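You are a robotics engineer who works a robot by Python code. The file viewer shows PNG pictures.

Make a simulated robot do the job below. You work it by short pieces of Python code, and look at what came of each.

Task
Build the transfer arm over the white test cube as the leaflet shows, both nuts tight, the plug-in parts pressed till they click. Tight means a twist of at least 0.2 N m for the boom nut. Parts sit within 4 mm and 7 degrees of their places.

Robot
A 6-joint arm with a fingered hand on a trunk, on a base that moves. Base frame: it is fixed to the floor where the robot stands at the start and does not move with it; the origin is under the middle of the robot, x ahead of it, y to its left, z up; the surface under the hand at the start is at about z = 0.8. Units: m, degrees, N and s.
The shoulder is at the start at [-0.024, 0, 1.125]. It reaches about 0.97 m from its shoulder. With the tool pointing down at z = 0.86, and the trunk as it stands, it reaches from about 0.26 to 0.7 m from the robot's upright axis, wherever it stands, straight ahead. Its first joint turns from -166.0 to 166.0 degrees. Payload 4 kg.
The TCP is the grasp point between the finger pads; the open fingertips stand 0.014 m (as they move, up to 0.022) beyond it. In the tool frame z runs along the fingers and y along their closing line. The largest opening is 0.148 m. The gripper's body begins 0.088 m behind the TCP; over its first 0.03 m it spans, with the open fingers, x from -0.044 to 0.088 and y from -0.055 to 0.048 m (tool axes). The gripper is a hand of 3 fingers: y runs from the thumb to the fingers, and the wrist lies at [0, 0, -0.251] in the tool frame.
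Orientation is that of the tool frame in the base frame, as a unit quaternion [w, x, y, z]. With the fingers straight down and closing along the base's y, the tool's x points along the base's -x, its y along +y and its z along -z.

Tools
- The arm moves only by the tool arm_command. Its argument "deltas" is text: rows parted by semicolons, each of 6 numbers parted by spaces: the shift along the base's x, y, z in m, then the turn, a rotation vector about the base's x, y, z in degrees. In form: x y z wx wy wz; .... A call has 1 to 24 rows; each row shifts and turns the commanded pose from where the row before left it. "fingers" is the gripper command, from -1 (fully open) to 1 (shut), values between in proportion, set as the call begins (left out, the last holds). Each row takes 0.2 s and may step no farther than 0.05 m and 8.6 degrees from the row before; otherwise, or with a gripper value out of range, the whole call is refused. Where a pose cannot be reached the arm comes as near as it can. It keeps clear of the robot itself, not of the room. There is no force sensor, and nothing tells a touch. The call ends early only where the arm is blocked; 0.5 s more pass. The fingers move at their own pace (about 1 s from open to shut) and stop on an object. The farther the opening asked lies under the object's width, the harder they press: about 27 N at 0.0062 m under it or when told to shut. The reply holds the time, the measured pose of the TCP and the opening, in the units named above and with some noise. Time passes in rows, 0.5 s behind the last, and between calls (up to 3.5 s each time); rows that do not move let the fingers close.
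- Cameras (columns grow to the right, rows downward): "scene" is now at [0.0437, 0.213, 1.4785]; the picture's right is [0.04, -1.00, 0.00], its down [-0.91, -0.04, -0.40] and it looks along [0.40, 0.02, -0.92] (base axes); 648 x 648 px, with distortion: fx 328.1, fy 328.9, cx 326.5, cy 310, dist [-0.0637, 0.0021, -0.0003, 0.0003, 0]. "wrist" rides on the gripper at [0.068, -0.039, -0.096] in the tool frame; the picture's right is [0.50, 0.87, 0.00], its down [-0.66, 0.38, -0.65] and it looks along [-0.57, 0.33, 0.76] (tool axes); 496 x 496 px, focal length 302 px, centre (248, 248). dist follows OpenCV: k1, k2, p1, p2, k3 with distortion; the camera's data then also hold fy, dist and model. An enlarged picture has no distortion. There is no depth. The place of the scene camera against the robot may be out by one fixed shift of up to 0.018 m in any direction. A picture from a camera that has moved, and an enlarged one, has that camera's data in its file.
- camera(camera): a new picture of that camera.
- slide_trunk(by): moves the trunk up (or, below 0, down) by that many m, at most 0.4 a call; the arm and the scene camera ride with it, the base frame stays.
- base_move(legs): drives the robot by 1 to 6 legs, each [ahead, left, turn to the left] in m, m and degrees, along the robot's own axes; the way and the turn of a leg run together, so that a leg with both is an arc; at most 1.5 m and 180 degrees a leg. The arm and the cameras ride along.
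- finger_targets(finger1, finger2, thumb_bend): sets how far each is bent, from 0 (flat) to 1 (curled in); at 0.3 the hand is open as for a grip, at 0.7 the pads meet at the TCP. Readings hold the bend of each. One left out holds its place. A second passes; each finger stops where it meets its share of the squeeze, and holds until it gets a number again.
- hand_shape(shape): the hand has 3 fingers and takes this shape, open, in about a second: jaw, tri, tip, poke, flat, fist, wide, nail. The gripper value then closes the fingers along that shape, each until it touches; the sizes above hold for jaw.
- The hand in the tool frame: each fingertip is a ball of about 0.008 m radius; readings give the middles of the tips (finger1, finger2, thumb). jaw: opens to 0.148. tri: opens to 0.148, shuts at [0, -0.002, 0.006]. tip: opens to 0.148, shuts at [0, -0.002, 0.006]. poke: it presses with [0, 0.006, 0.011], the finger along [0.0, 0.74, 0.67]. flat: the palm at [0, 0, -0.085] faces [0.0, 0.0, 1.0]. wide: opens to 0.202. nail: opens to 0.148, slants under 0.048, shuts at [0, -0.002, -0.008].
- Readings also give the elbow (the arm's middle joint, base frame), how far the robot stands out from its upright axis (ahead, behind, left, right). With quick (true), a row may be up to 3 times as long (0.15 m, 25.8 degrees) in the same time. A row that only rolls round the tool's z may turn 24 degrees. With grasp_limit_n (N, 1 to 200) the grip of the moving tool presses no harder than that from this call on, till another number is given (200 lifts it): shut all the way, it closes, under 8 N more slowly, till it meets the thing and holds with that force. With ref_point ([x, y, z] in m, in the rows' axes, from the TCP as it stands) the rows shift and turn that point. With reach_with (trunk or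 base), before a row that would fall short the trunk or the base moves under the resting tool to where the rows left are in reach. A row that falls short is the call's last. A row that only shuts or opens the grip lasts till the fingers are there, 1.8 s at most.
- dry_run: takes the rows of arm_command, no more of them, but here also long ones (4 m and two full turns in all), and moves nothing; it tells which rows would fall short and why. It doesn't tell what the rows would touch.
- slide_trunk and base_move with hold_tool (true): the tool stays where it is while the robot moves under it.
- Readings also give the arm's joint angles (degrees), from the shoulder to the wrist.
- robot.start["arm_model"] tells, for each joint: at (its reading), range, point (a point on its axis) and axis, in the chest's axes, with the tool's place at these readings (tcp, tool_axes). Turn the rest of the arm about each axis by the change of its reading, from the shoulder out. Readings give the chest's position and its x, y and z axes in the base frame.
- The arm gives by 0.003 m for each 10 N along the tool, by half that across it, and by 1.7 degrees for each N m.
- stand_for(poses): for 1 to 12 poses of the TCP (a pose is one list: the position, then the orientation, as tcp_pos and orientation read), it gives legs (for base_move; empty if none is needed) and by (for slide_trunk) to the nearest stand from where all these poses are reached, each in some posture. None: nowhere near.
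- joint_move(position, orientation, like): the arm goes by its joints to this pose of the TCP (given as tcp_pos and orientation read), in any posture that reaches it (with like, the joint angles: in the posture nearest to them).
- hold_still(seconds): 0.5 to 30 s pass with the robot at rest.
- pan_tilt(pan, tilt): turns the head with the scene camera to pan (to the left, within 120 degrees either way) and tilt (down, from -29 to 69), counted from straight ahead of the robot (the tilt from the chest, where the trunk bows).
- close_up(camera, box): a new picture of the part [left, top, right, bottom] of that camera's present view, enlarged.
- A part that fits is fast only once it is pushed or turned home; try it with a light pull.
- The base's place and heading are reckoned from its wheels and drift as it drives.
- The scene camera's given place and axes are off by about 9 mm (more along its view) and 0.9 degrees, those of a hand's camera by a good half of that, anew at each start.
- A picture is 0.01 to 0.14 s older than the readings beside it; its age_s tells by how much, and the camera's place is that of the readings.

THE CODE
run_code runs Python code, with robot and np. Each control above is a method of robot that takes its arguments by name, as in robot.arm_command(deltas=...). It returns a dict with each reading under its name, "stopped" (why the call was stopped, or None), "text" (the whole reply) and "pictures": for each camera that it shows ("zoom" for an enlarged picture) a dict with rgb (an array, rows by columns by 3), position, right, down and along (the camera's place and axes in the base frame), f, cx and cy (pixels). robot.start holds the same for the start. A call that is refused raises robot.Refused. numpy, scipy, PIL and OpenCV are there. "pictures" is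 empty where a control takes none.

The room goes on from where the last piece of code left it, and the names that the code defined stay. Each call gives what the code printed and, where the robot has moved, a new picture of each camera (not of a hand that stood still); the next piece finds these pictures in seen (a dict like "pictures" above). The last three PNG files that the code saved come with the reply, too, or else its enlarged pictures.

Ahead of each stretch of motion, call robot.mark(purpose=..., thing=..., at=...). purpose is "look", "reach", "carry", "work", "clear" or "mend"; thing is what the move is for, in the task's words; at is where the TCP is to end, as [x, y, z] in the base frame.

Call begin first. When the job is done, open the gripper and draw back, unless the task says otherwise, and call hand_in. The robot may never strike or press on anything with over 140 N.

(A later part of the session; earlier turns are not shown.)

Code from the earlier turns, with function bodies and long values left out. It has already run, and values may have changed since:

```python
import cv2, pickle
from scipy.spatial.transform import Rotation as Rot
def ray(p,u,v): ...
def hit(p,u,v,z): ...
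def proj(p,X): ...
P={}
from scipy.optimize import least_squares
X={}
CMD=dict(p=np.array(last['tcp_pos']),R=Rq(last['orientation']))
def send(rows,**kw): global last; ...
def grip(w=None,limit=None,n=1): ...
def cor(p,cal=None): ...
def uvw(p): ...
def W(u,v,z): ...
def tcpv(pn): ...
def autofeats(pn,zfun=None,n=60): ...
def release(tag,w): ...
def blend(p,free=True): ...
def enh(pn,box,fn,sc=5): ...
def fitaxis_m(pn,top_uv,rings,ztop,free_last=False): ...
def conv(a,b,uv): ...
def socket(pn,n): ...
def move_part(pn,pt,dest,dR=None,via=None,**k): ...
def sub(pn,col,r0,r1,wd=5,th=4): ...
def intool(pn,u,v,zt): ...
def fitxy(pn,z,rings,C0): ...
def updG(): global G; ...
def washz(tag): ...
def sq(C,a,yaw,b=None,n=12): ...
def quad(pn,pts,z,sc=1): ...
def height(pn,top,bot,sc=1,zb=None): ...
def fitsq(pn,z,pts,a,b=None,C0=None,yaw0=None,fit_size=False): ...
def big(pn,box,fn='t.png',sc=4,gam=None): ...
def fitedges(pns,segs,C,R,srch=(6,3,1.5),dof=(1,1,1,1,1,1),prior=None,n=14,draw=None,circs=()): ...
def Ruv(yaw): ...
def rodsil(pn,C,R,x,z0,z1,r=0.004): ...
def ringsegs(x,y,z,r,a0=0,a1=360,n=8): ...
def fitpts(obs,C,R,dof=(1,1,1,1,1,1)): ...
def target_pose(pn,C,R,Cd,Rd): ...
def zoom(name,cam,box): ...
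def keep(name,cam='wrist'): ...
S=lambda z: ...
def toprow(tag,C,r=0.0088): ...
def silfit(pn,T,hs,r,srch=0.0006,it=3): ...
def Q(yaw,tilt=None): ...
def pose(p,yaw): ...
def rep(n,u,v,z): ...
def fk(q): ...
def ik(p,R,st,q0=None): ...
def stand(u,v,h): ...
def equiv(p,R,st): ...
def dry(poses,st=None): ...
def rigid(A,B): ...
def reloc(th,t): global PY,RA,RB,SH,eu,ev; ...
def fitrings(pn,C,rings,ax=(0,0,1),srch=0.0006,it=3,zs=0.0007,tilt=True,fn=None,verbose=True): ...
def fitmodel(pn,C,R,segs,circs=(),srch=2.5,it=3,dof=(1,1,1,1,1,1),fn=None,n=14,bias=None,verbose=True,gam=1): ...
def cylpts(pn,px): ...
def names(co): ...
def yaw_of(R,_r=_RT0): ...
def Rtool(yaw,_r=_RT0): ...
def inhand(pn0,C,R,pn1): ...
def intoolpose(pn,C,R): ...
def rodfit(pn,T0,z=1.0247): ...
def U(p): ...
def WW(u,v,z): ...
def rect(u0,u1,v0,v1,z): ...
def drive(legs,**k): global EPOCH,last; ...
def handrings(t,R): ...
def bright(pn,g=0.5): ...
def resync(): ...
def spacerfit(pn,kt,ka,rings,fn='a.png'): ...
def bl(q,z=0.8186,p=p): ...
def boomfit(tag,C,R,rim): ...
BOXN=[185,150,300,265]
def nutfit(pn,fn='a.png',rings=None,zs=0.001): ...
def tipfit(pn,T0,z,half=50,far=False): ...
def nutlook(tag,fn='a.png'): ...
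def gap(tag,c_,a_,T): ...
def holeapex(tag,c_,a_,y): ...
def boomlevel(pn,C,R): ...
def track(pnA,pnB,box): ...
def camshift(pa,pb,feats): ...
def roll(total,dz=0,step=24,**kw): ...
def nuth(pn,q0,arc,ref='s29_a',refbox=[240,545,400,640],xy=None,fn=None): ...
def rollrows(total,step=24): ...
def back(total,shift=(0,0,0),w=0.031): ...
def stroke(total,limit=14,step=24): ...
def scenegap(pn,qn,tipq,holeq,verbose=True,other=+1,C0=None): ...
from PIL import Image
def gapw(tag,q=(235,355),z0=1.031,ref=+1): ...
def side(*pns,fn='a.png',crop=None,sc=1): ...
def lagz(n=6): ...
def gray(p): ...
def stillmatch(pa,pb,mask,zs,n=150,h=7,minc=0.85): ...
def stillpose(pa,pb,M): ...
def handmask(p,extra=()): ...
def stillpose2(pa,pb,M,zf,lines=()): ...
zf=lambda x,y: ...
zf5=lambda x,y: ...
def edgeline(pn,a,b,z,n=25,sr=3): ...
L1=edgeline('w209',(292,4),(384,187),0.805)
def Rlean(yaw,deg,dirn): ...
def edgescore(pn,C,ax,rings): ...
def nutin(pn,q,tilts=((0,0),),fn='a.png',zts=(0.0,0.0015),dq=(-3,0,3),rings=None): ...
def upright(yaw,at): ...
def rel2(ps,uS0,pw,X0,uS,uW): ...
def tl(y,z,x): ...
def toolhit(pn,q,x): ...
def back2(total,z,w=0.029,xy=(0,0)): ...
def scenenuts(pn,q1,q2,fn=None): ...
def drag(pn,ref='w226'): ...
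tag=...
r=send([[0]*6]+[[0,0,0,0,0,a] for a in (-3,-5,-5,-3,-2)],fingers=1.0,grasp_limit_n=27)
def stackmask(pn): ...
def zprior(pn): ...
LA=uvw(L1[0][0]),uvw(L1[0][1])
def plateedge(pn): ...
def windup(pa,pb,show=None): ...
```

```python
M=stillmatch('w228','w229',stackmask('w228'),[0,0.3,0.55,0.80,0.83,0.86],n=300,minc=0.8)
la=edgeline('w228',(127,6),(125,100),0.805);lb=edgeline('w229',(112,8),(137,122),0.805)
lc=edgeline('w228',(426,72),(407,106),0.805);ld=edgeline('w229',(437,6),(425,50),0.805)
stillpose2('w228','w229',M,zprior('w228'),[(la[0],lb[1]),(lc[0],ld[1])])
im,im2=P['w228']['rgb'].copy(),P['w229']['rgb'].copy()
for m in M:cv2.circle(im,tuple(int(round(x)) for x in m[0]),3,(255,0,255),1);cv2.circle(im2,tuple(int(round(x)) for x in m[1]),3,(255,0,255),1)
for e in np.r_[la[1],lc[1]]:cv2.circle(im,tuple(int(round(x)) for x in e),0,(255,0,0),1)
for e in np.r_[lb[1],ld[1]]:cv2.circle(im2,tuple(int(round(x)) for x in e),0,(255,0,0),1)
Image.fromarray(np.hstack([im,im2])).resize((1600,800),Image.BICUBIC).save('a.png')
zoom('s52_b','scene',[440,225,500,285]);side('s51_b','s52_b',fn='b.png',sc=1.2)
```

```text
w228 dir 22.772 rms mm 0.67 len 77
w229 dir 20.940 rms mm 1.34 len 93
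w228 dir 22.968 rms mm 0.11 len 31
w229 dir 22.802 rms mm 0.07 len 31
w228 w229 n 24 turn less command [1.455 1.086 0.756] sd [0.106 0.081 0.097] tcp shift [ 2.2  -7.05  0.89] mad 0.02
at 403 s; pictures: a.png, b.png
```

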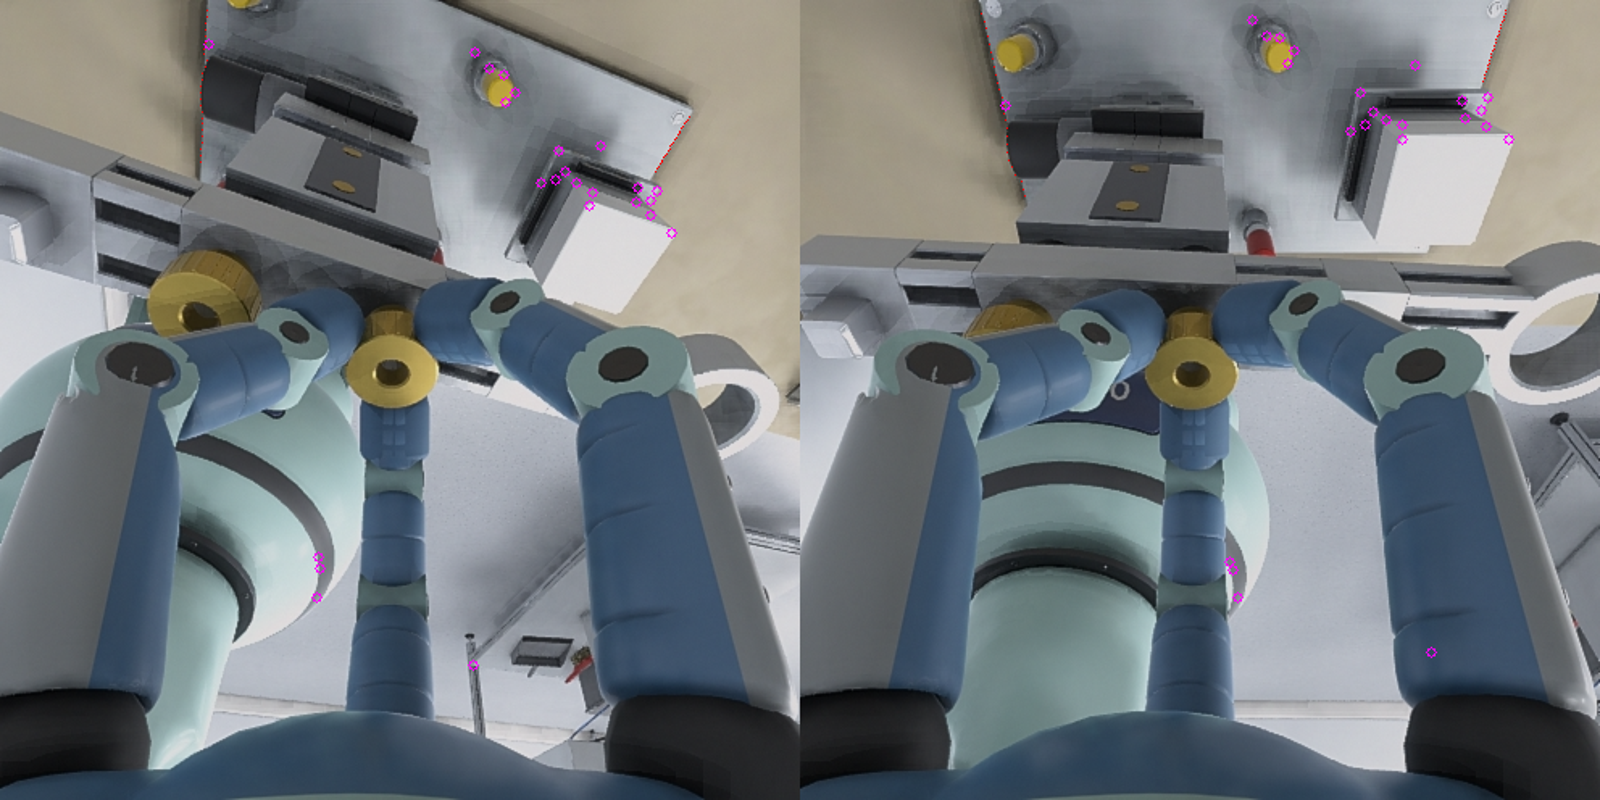

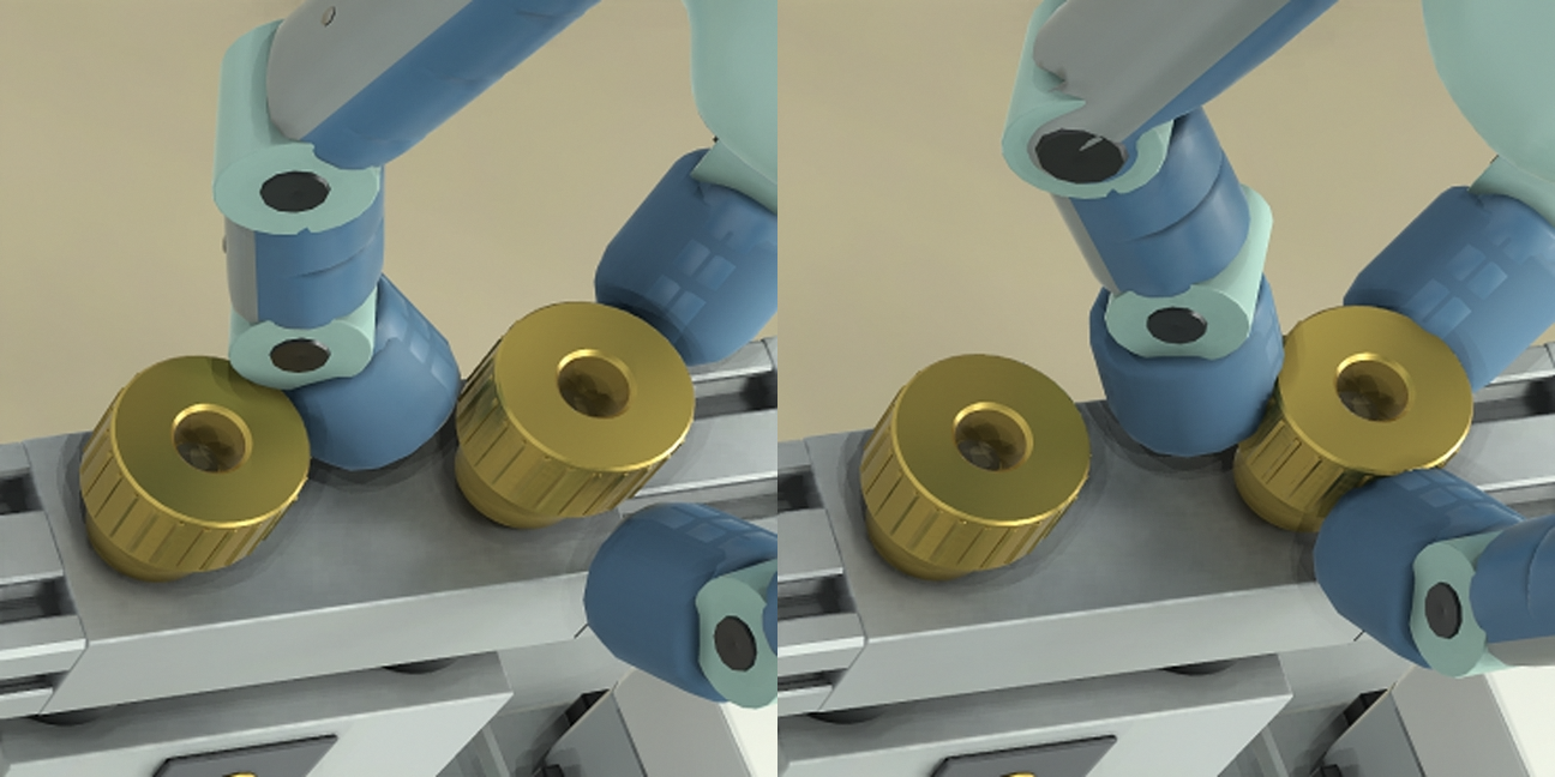

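```python
Mg=[m for m in M if m[0][1]<200]
le=edgeline('w228',(413,149),(387,190),0.895);lf=edgeline('w229',(438,91),(421,146),0.895)
lg=edgeline('w228',(127,4),(126.6,30),0.805);lh=edgeline('w229',(113,14),(123,58),0.805)
li=edgeline('w228',(365,126),(336,166),0.895);lj=edgeline('w229',(373,90),(358,145),0.895)
def stillpose3(pa,pb,M,zf,lines=(),st=0.0007,sr=0.15):
    A,B=cor(P[pa]),cor(P[pb]);qa=np.array([m[0] for m in M]);qb=np.array([m[1] for m in M]);zz=np.array([zf(*m[0]) for m in M]);z0,sz=zz[:,0],zz[:,1]
    D=(qa[:,:1]-A['cx'])/A['f']*A['right']+(qa[:,1:]-A['cy'])/A['f']*A['down']+A['along'];i0=D[:,2]/(z0-A['position'][2]);si=i0*sz/(A['position'][2]-z0)
    Rc=P[pb]['cmdR']*P[pa]['cmdR'].inv();ta=tcpv(pa)
    def cam(x):
        q=dict(A);Rr=Rot.from_rotvec(x[:3])*Rc;q['position']=ta+Rr.apply(A['position']-ta)+x[3:6]
        for k in('right','down','along'):q[k]=Rr.apply(A[k])
        return q
    def f_(x):
        q=cam(x);o=[(proj(q,A['position']+D/x[6:,None])-qb).ravel(),(x[6:]-i0)/si*0.15,x[3:6]/st*0.15,np.degrees(x[:2])/sr*0.15]
        for L,E in lines:
            a,b=proj(q,L);t=(b-a)/np.linalg.norm(b-a);e=(E-a)@[t[1],-t[0]];o.append(np.r_[e-e.mean(),e.mean()*0.7])
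        return np.concatenate(o)
    s=least_squares(f_,np.r_[np.zeros(6),i0],x_scale='jac',loss='cauchy',f_scale=0.2);cov=np.linalg.inv(s.jac.T@s.jac)*0.15**2
    print(pa,pb,'n',len(M),'lag',np.round(np.degrees(s.x[:3]),3),'sd',np.round(np.degrees(np.sqrt(np.diag(cov)[:3])),3),'tcp shift',np.round(s.x[3:6]*1e3,2),'mad',np.round(np.median(abs(s.fun[:2*len(M)])),2));return np.degrees(s.x[2])
zc=lambda pn:(lambda x,y:(0.85,0.04) if zprior(pn)(x,y)[0]>0.8 else (0.4,0.3))
stillpose3('w228','w229',Mg,zc('w228'),[(lc[0],ld[1]),(le[0],lf[1]),(lg[0],lh[1])])
r=send([[0,0,0,0,0,a] for a in (-3.5,-3.5)]);print(r['fingertips'],r['bend'],r['joint angles'])
keep('w230');zoom('w230_a','wrist',BOXN);side('w229_a','w230_a',sc=1.5)
M=stillmatch('w229','w230',stackmask('w229'),[0,0.3,0.55,0.80,0.85,0.895],n=300,minc=0.88)
stillpose3('w229','w230',M,zc('w229'))
im,im2=P['w229']['rgb'].copy(),P['w230']['rgb'].copy()
for m in M:cv2.circle(im,tuple(int(round(x)) for x in m[0]),3,(255,0,255),1);cv2.circle(im2,tuple(int(round(x)) for x in m[1]),3,(255,0,255),1)
Image.fromarray(np.hstack([im,im2])).resize((1600,800),Image.BICUBIC).save('b.png')
```

```text
w228 dir 22.567 rms mm 0.10 len 38
w229 dir 22.467 rms mm 0.11 len 39
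w228 dir 22.534 rms mm 0.15 len 19
w229 dir 22.042 rms mm 0.10 len 32
w228 dir 20.932 rms mm 0.36 len 37
w229 dir 23.182 rms mm 0.10 len 40
w228 w229 n 20 lag [0.186 0.11  0.638] sd [0.119 0.096 0.063] tcp shift [-0.84  0.18 -0.47] mad 0.02
tcp [0.28   0.184  1.0297] err mm [-0.3  0.7 -3.4] yaw 165.41 tilt [ 0. -0.] roterr [0.   0.   0.41] w 0.0197 stopped None
[[0.0145, 0.0057, 0.0042], [-0.0143, 0.0092, 0.0057], [-0.0002, -0.0159, 0.0045]] [0.66, 0.66, 0.65] [22.7, -9.1, 0.0, 137.6, 4.0, 44.5, 102.9]
w229 w230 n 33 lag [-0.032  0.013 -0.227] sd [0.124 0.085 0.027] tcp shift [ 0.46 -0.23  1.28] mad 0.01
at 403 s; pictures: scene, wrist, a.png, b.png
```

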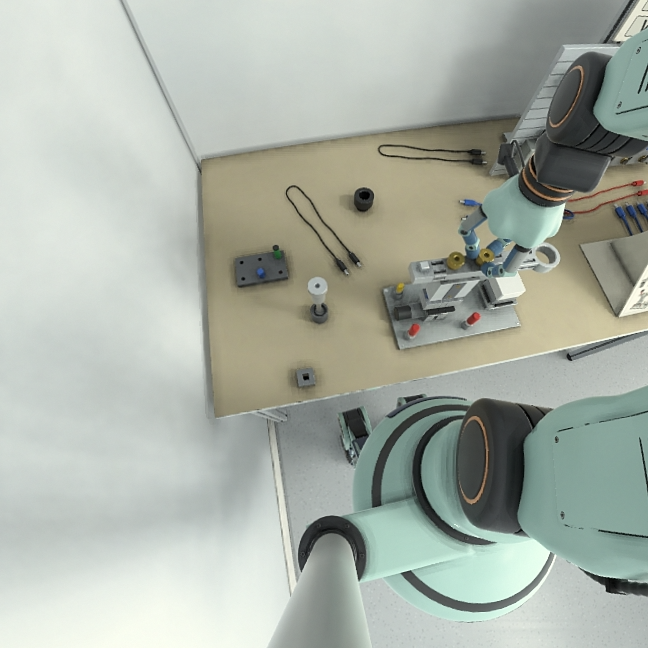

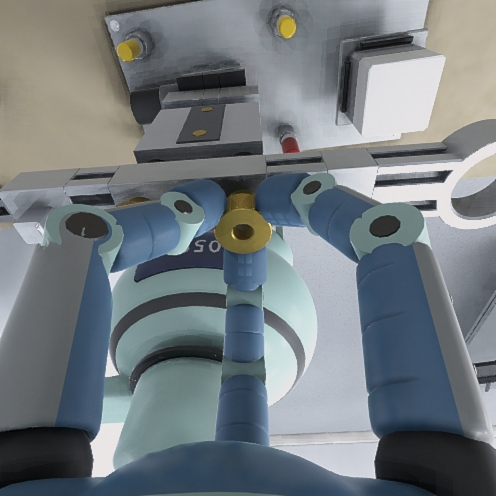

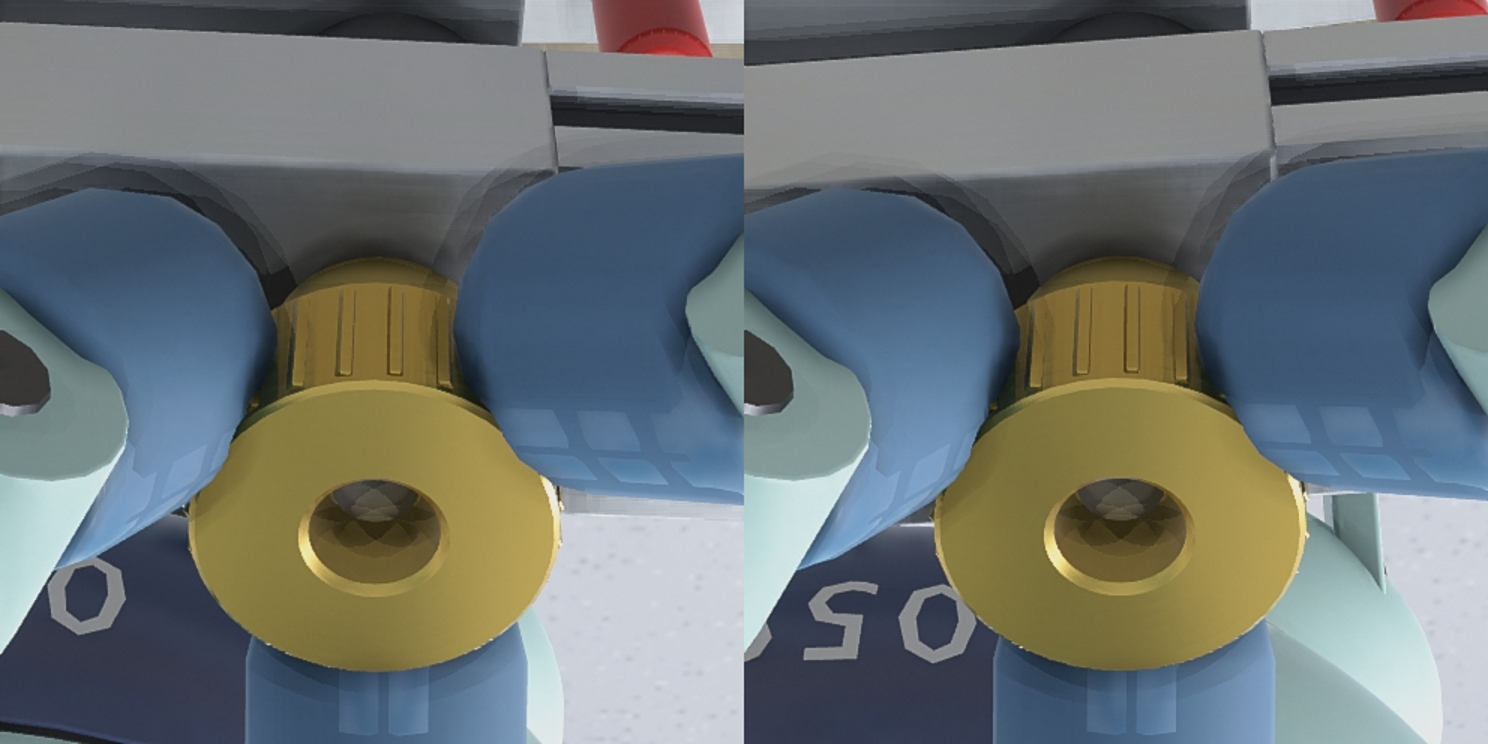

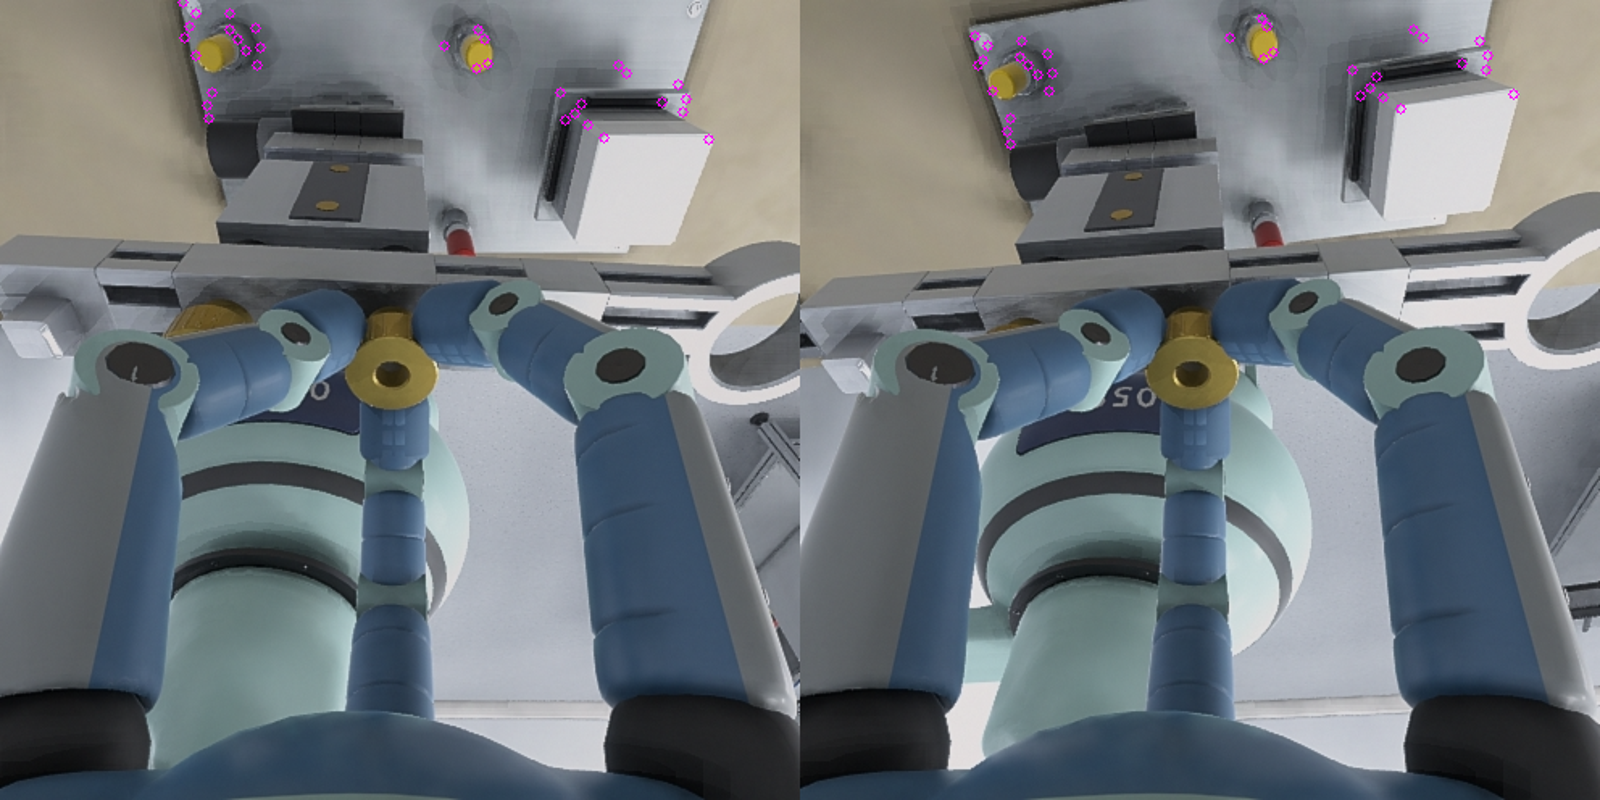

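```python
for n in ('w204','w205','w209','w210','w227','w228','w229','w230'):print(n,{k:v for k,v in P[n].items() if k in('age_s','clock','time')})
keep('w231');zoom('w231_a','wrist',BOXN)
M=stillmatch('w230','w231',stackmask('w230'),[0.8],n=300,minc=0.9);stillpose3('w230','w231',M,zc('w230'))
print(track('w230_a','w231_a',[200,190,290,262]),P['w231'].keys())
```

```text
w204 {'age_s': 0.043}
w205 {'age_s': 0.052}
w209 {'age_s': 0.051}
w210 {'age_s': 0.025}
w227 {'age_s': 0.052}
w228 {'age_s': 0.031}
w229 {'age_s': 0.041}
w230 {'age_s': 0.037}
w230 w231 n 55 lag [-0.002  0.001 -0.   ] sd [0.014 0.008 0.006] tcp shift [ 0.    0.01 -0.  ] mad 0.01
(np.float64(-0.0), np.float64(0.0)) dict_keys(['position', 'right', 'down', 'along', 'f', 'cx', 'cy', 'age_s', 'rgb', 'epoch', 'cam', 'rawpos', 'tcp', 'Rt', 'tips', 'view', 'cmd', 'read', 'cmdR'])
at 403 s; pictures: 938_zoom.png
```

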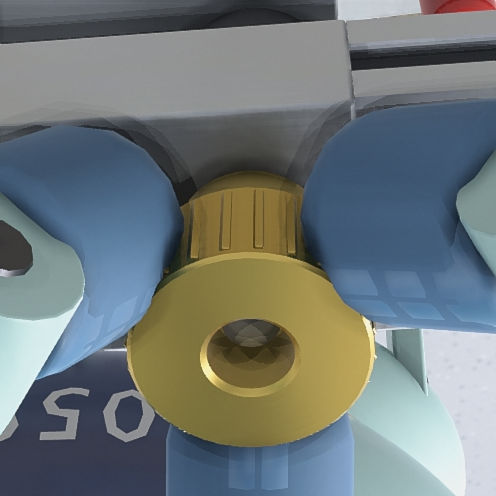

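```python
def trk(a,b,box,lo,hi):
    A,B=gray(P[a]),gray(P[b]);t_=A[box[1]:box[3],box[0]:box[2]];Bs=B[box[1]+lo[1]-1:box[3]+hi[1]+1,box[0]+lo[0]-1:box[2]+hi[0]+1]
    m=cv2.matchTemplate(Bs,t_,cv2.TM_CCOEFF_NORMED);j,i=np.unravel_index(m[1:-1,1:-1].argmax(),m[1:-1,1:-1].shape);j+=1;i+=1
    sx=0.5*(m[j,i-1]-m[j,i+1])/(m[j,i-1]-2*m[j,i]+m[j,i+1]);sy=0.5*(m[j-1,i]-m[j+1,i])/(m[j-1,i]-2*m[j,i]+m[j+1,i])
    return np.array([i+sx+lo[0]-1,j+sy+lo[1]-1])
prev='w230';log=[]
for i in range(4):
    r=send([[0,0,0,0,0,a] for a in (-3.5,-3.5)]);tag='w%d'%(232+i);keep(tag);zoom(tag+'_a','wrist',BOXN)
    k=trk(prev+'_a',tag+'_a',[215,215,272,255],(-22,-8),(6,12));h=trk(prev+'_a',tag+'_a',[198,312,304,402],(-20,-20),(20,25));h0=trk('w226_a',tag+'_a',[198,312,304,402],(-25,-25),(25,30))
    f1=trk('w226',tag,[303,180,328,202],(-14,-14),(6,8));slip=-(k[0]-h[0])/33*15
    M=stillmatch(prev,tag,stackmask(prev),[0,0.3,0.55,0.80,0.85,0.895],n=300,minc=0.88);lg_=stillpose3(prev,tag,M,zc(prev))
    print(tag,'knurl behind %.1f deg'%slip,'nut shift mm',np.round(h0/10.3,2),'finger px',np.round(f1,1),r['joint angles'][-1]);last_tag,prev=prev,tag
    if slip>5.2 or f1[0]<-6 or h0[1]>7:break
side(last_tag+'_a',tag+'_a',sc=1.5)
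```

```text
tcp [0.2818 0.1825 1.0301] err mm [ 1.5 -0.8 -3. ] yaw 158.68 tilt [-0.02 -0.11] roterr [-0.11  0.02  0.68] w 0.0189 stopped None
w230 w232 n 37 lag [ 0.128 -0.037  0.345] sd [0.064 0.025 0.032] tcp shift [ 2.18 -0.6   1.35] mad 0.05
w232 knurl behind -7.7 deg nut shift mm [-1.04  1.32] finger px [-10.    1.8] 109.5
at 404 s; pictures: scene, wrist, a.png
```

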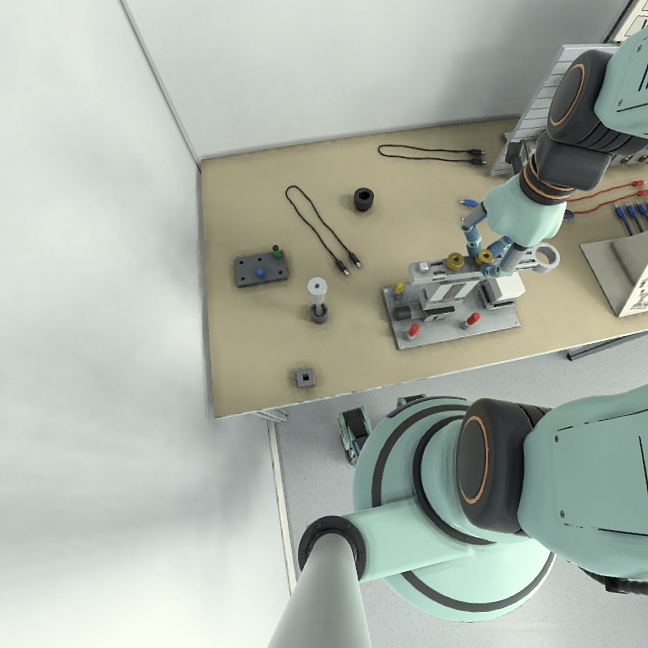

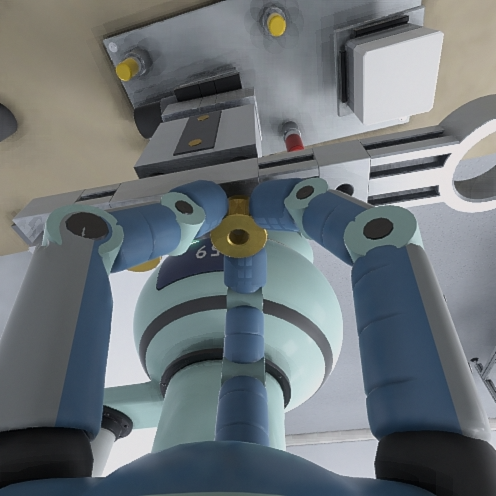

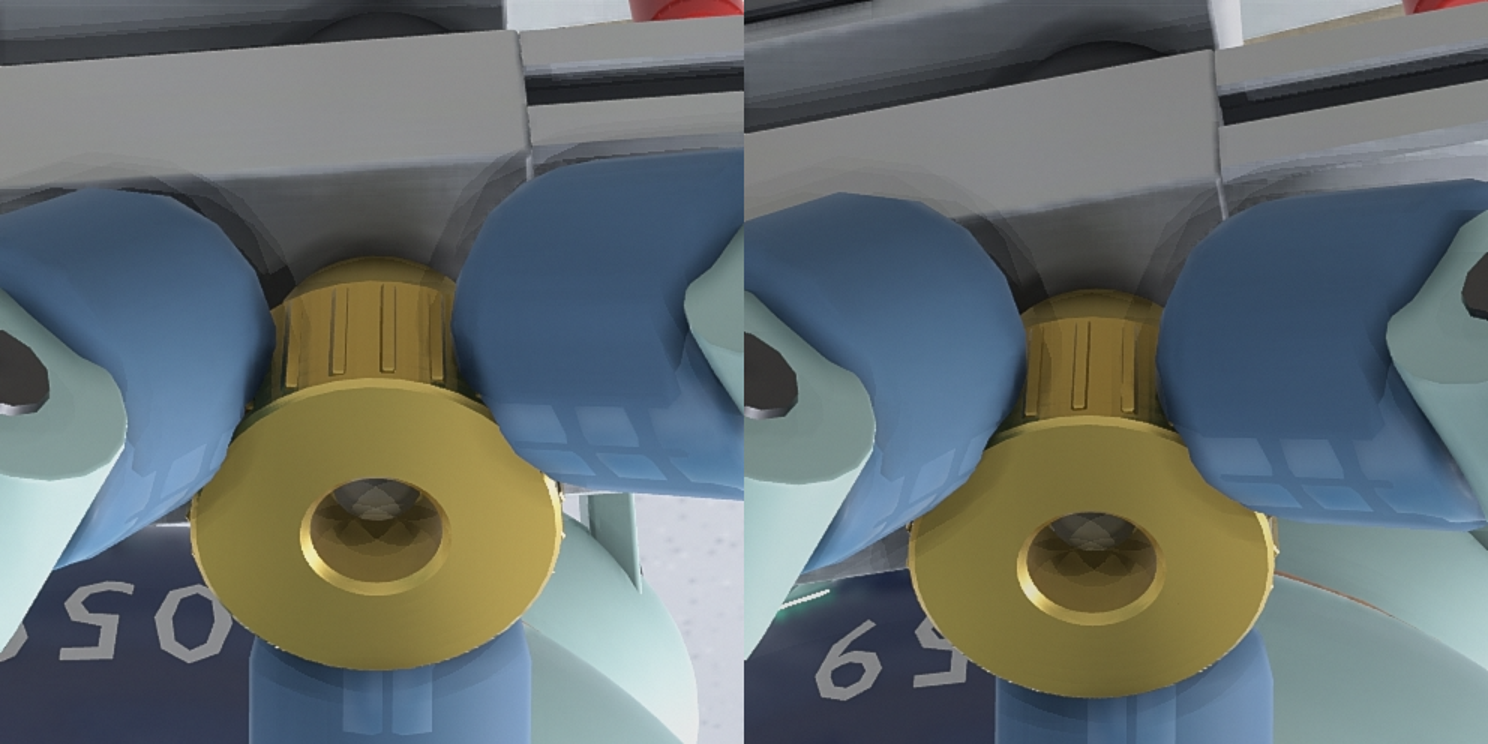

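```python
zoom('w232_b','wrist',[100,0,450,350])
robot.mark(purpose='clear',thing='second brass nut',at=[float(CMD['p'][0]),float(CMD['p'][1]),1.08])
r=grip(w=0.030,n=1)
keep('w233');zoom('w233_a','wrist',BOXN)
M=stillmatch('w232','w233',stackmask('w232'),[0.8],n=300,minc=0.9);stillpose3('w232','w233',M,zc('w232'),st=0.003,sr=0.5)
side('w232_a','w233_a',sc=1.5)
zoom('s53_b','scene',[440,225,500,285]);scenenuts('s53_b',(178,364),(496,322),fn='b.png')
```

```text
tcp [0.2813 0.1841 1.031 ] err mm [ 1.   0.8 -2.1] yaw 157.99 tilt [-0.02 -0.11] roterr [-0.11  0.02 -0.01] w 0.028 stopped None
tips [[0.0171, 0.0076, 0.0039], [-0.0202, 0.0124, 0.0065], [-0.0002, -0.0212, 0.0062]] bend [0.65, 0.61, 0.63]
w232 w233 n 57 lag [-0.063  0.097 -0.565] sd [0.032 0.012 0.011] tcp shift [-1.77  0.29  1.  ] mad 0.05
s53_b [[175.8, 365.2], [493.9, 322.2]] second nut over first mm -0.05 yaw 20.3
at 405 s; pictures: scene, wrist, a.png, b.png
```

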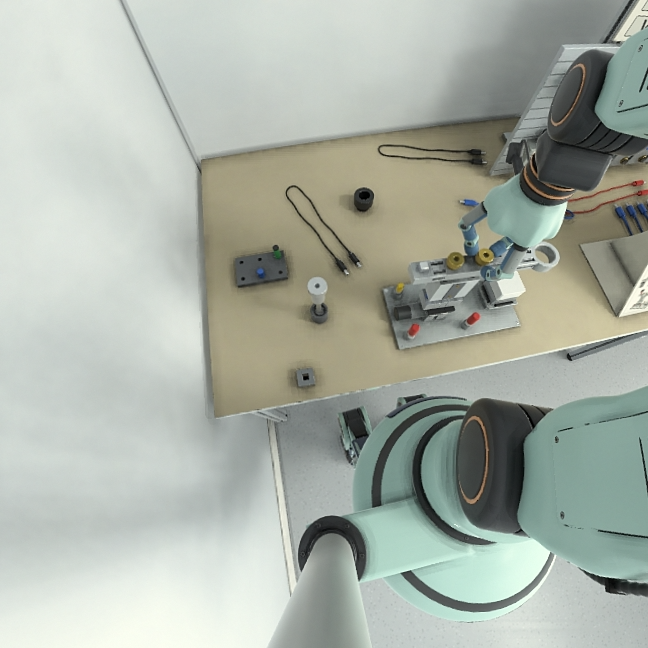

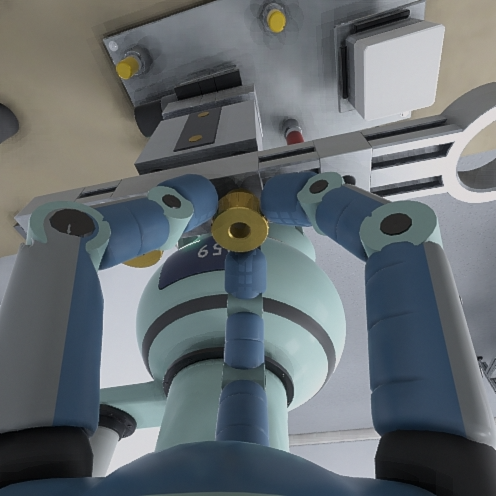

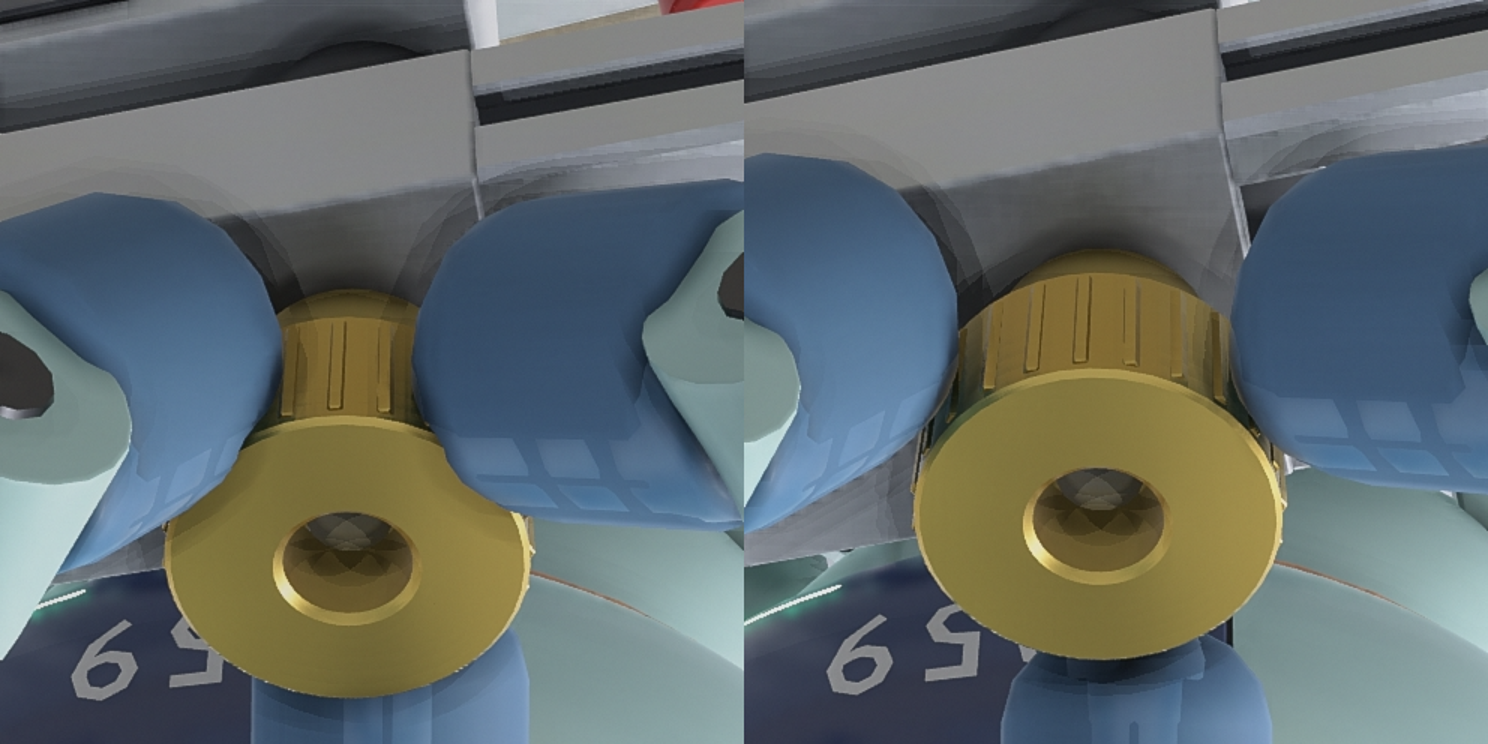

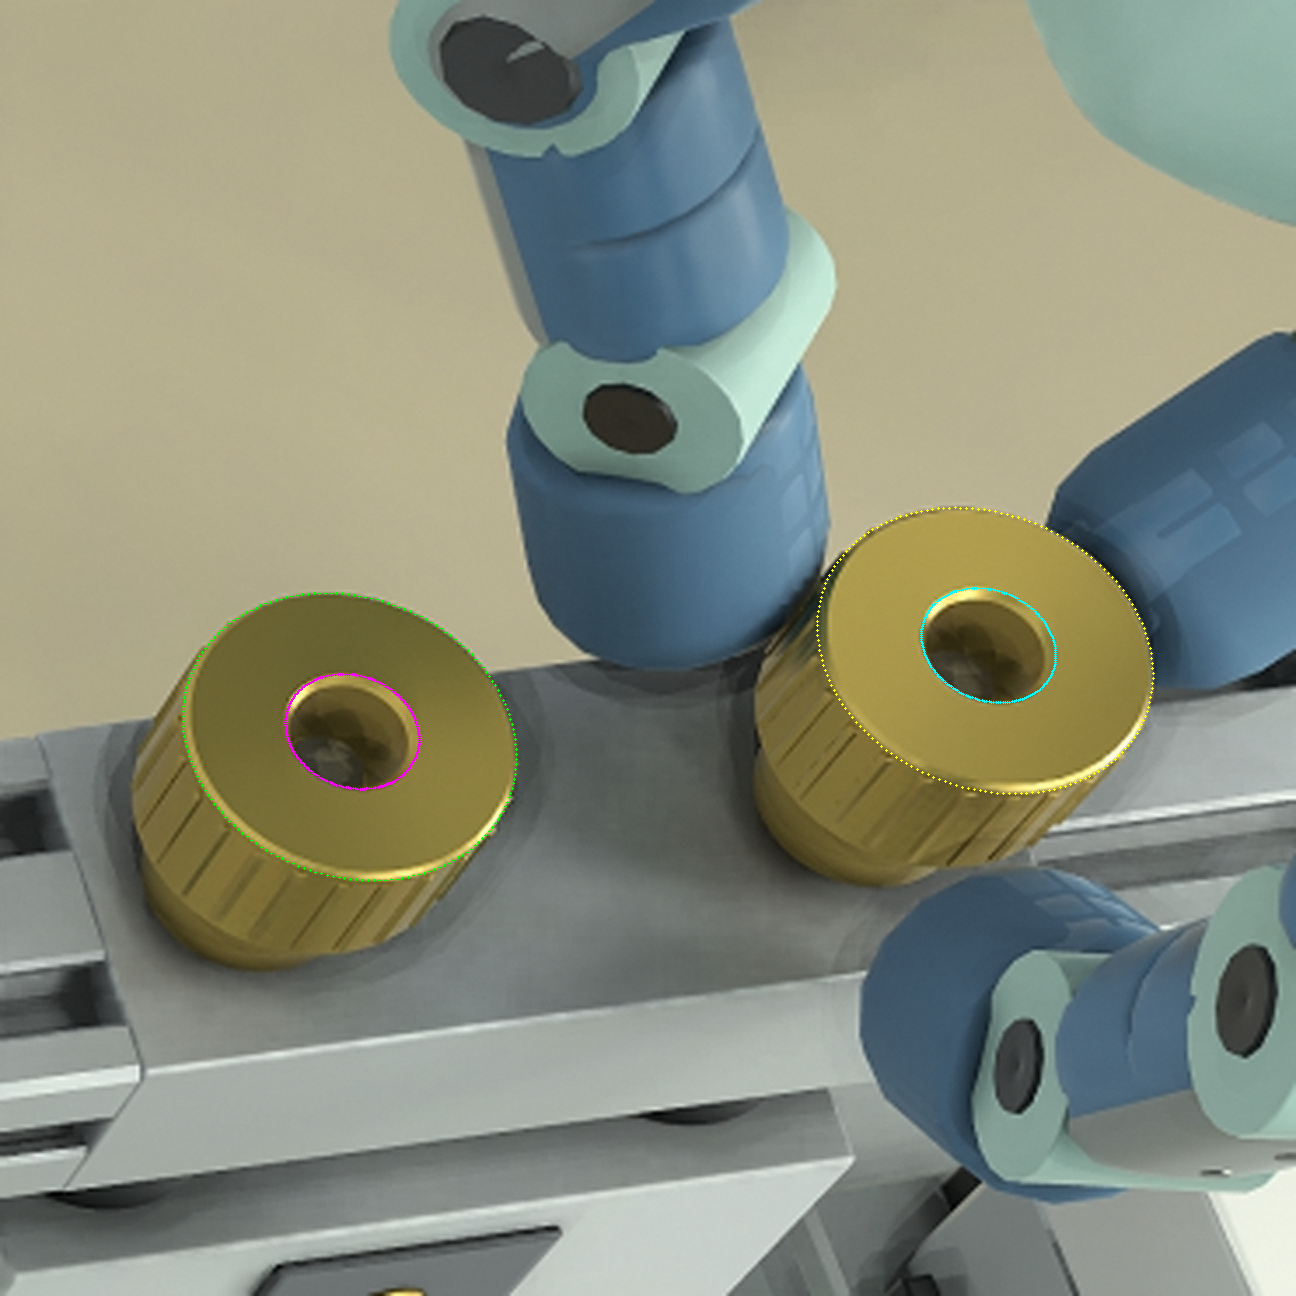

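```python
keep('w234');zoom('w234_a','wrist',BOXN);zoom('w234_b','wrist',[235,150,335,250])
side('w233_a','w234_a','w224_a',sc=1.1)
Image.fromarray(P['w234_b']['rgb']).resize((992,992),Image.BICUBIC).save('b.png')
zoom('s53_c','scene',[470,228,524,282]);Image.fromarray(P['s53_c']['rgb']).resize((972,972),Image.BICUBIC).save('c.png')
print(P['w233']['tips'],P['w234']['tips'])
```

```text
[[ 0.0171  0.0076  0.0039]
 [-0.0202  0.0124  0.0065]
 [-0.0002 -0.0212  0.0062]] [[ 0.0171  0.0076  0.0039]
 [-0.0202  0.0124  0.0065]
 [-0.0002 -0.0212  0.0062]]
at 405 s; pictures: a.png, b.png, c.png
```

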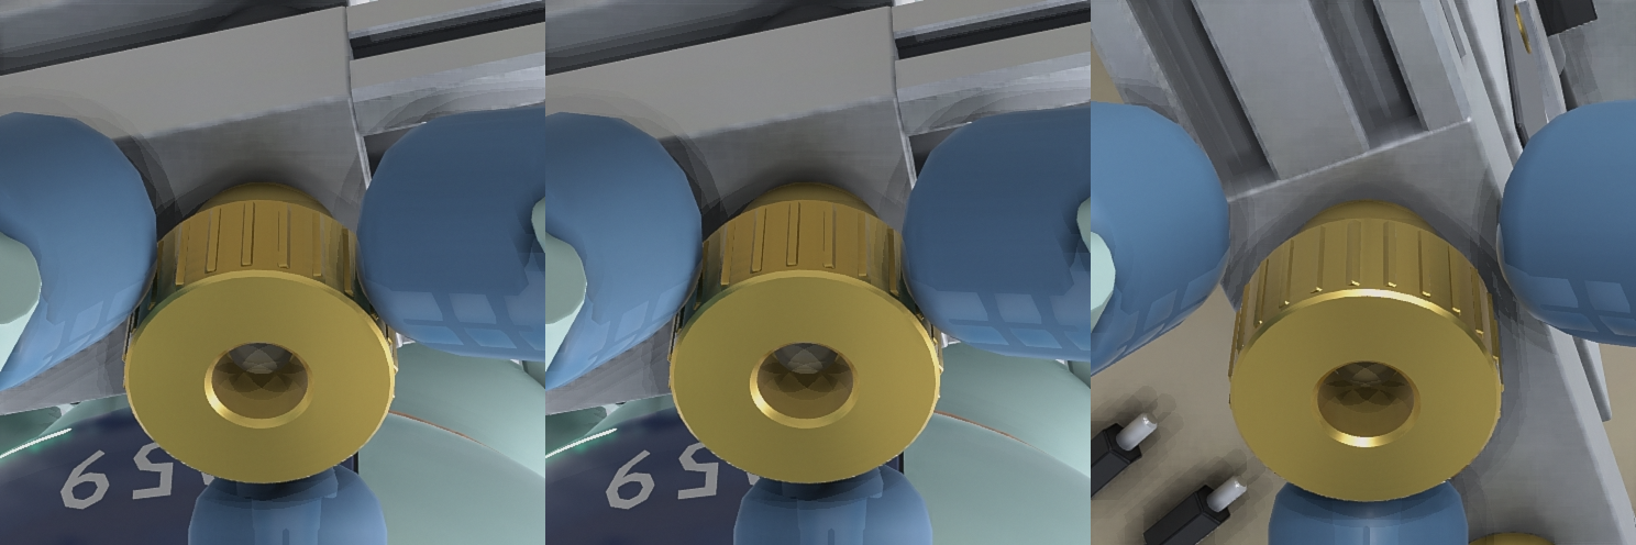

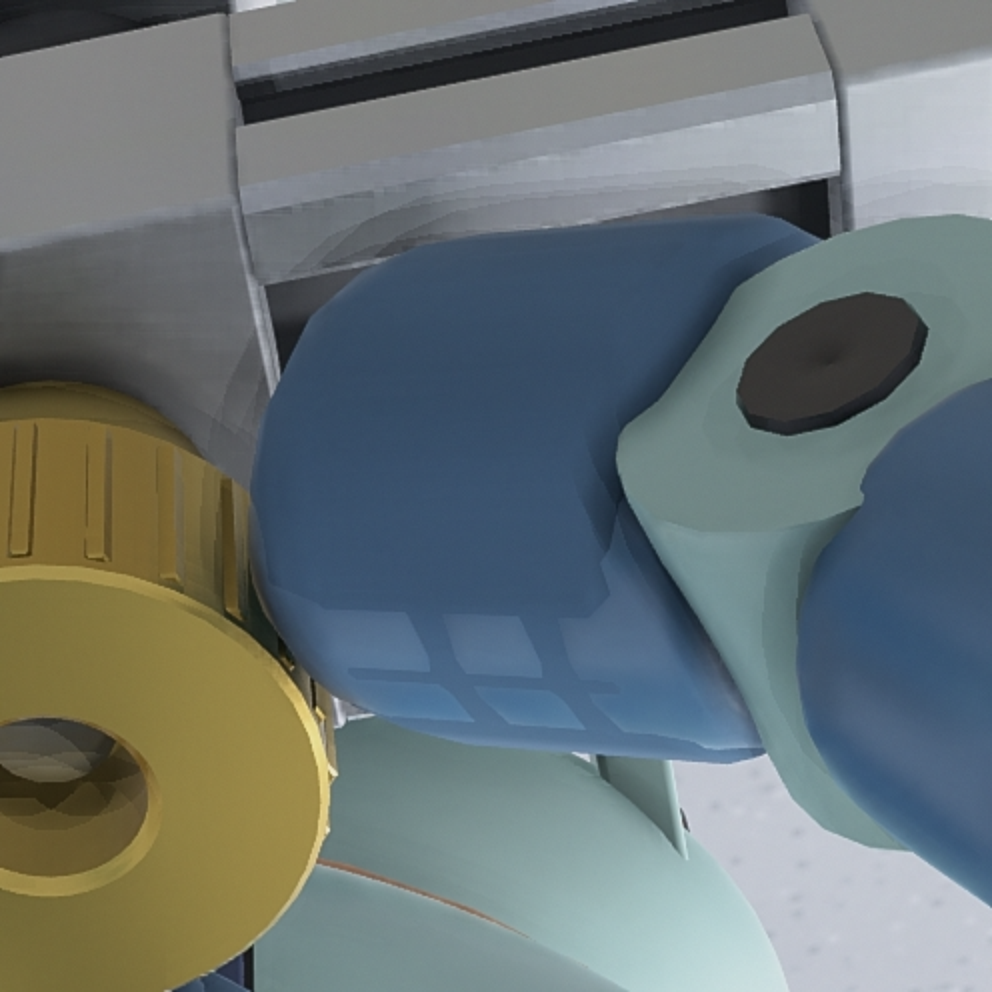

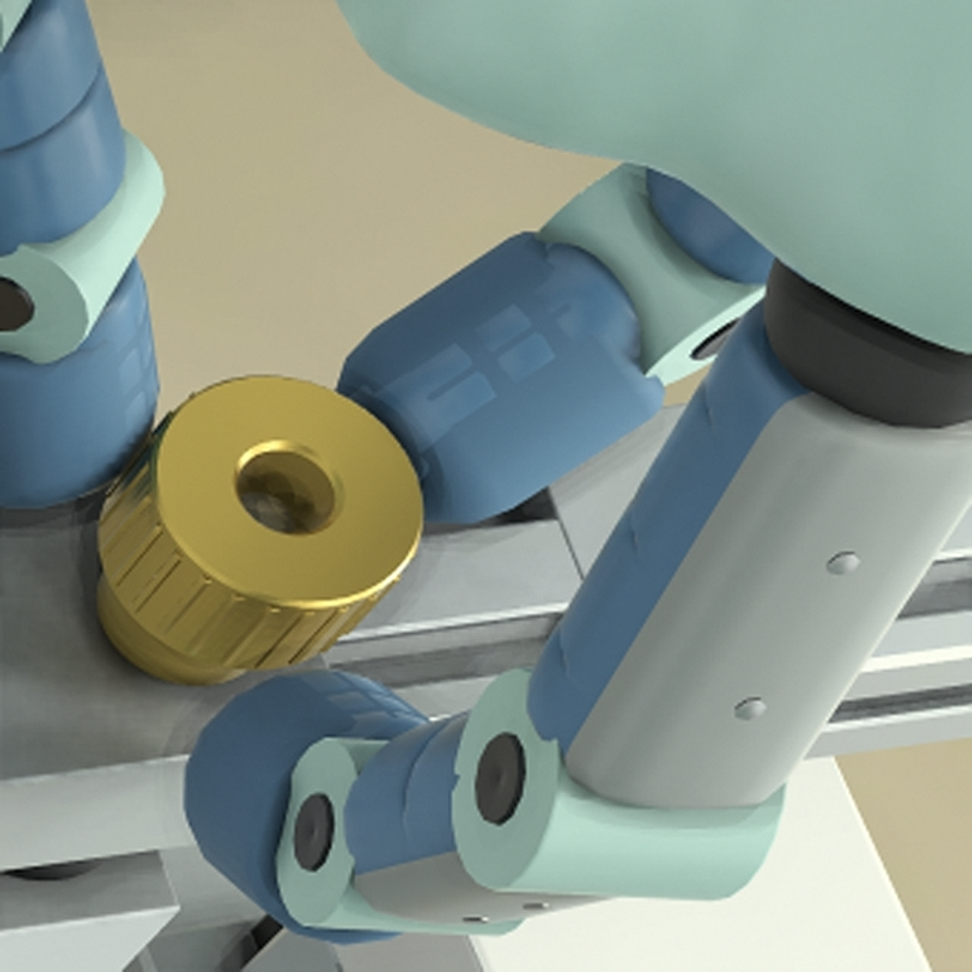

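```python
zoom('s54_a','scene',[337,172,391,226]);Image.fromarray(P['s54_a']['rgb']).resize((900,900),Image.BICUBIC).save('a.png')
import shutil;shutil.copy('leaf1.png','b.png')
print({k:np.round(v,4).tolist() for k,v in X.items() if k in('bush','cwHole','suc','blueP','green')})
```

```text
{'green': [0.3319, 0.5591, 0.8492], 'bush': [0.5191, 0.3945, 0.8402], 'blueP': [0.2767, 0.5816, 0.8312], 'cwHole': [0.0772, 0.4329, 0.8246], 'suc': [0.2127, 0.4382, 0.9487]}
at 405 s; pictures: a.png, b.png
```

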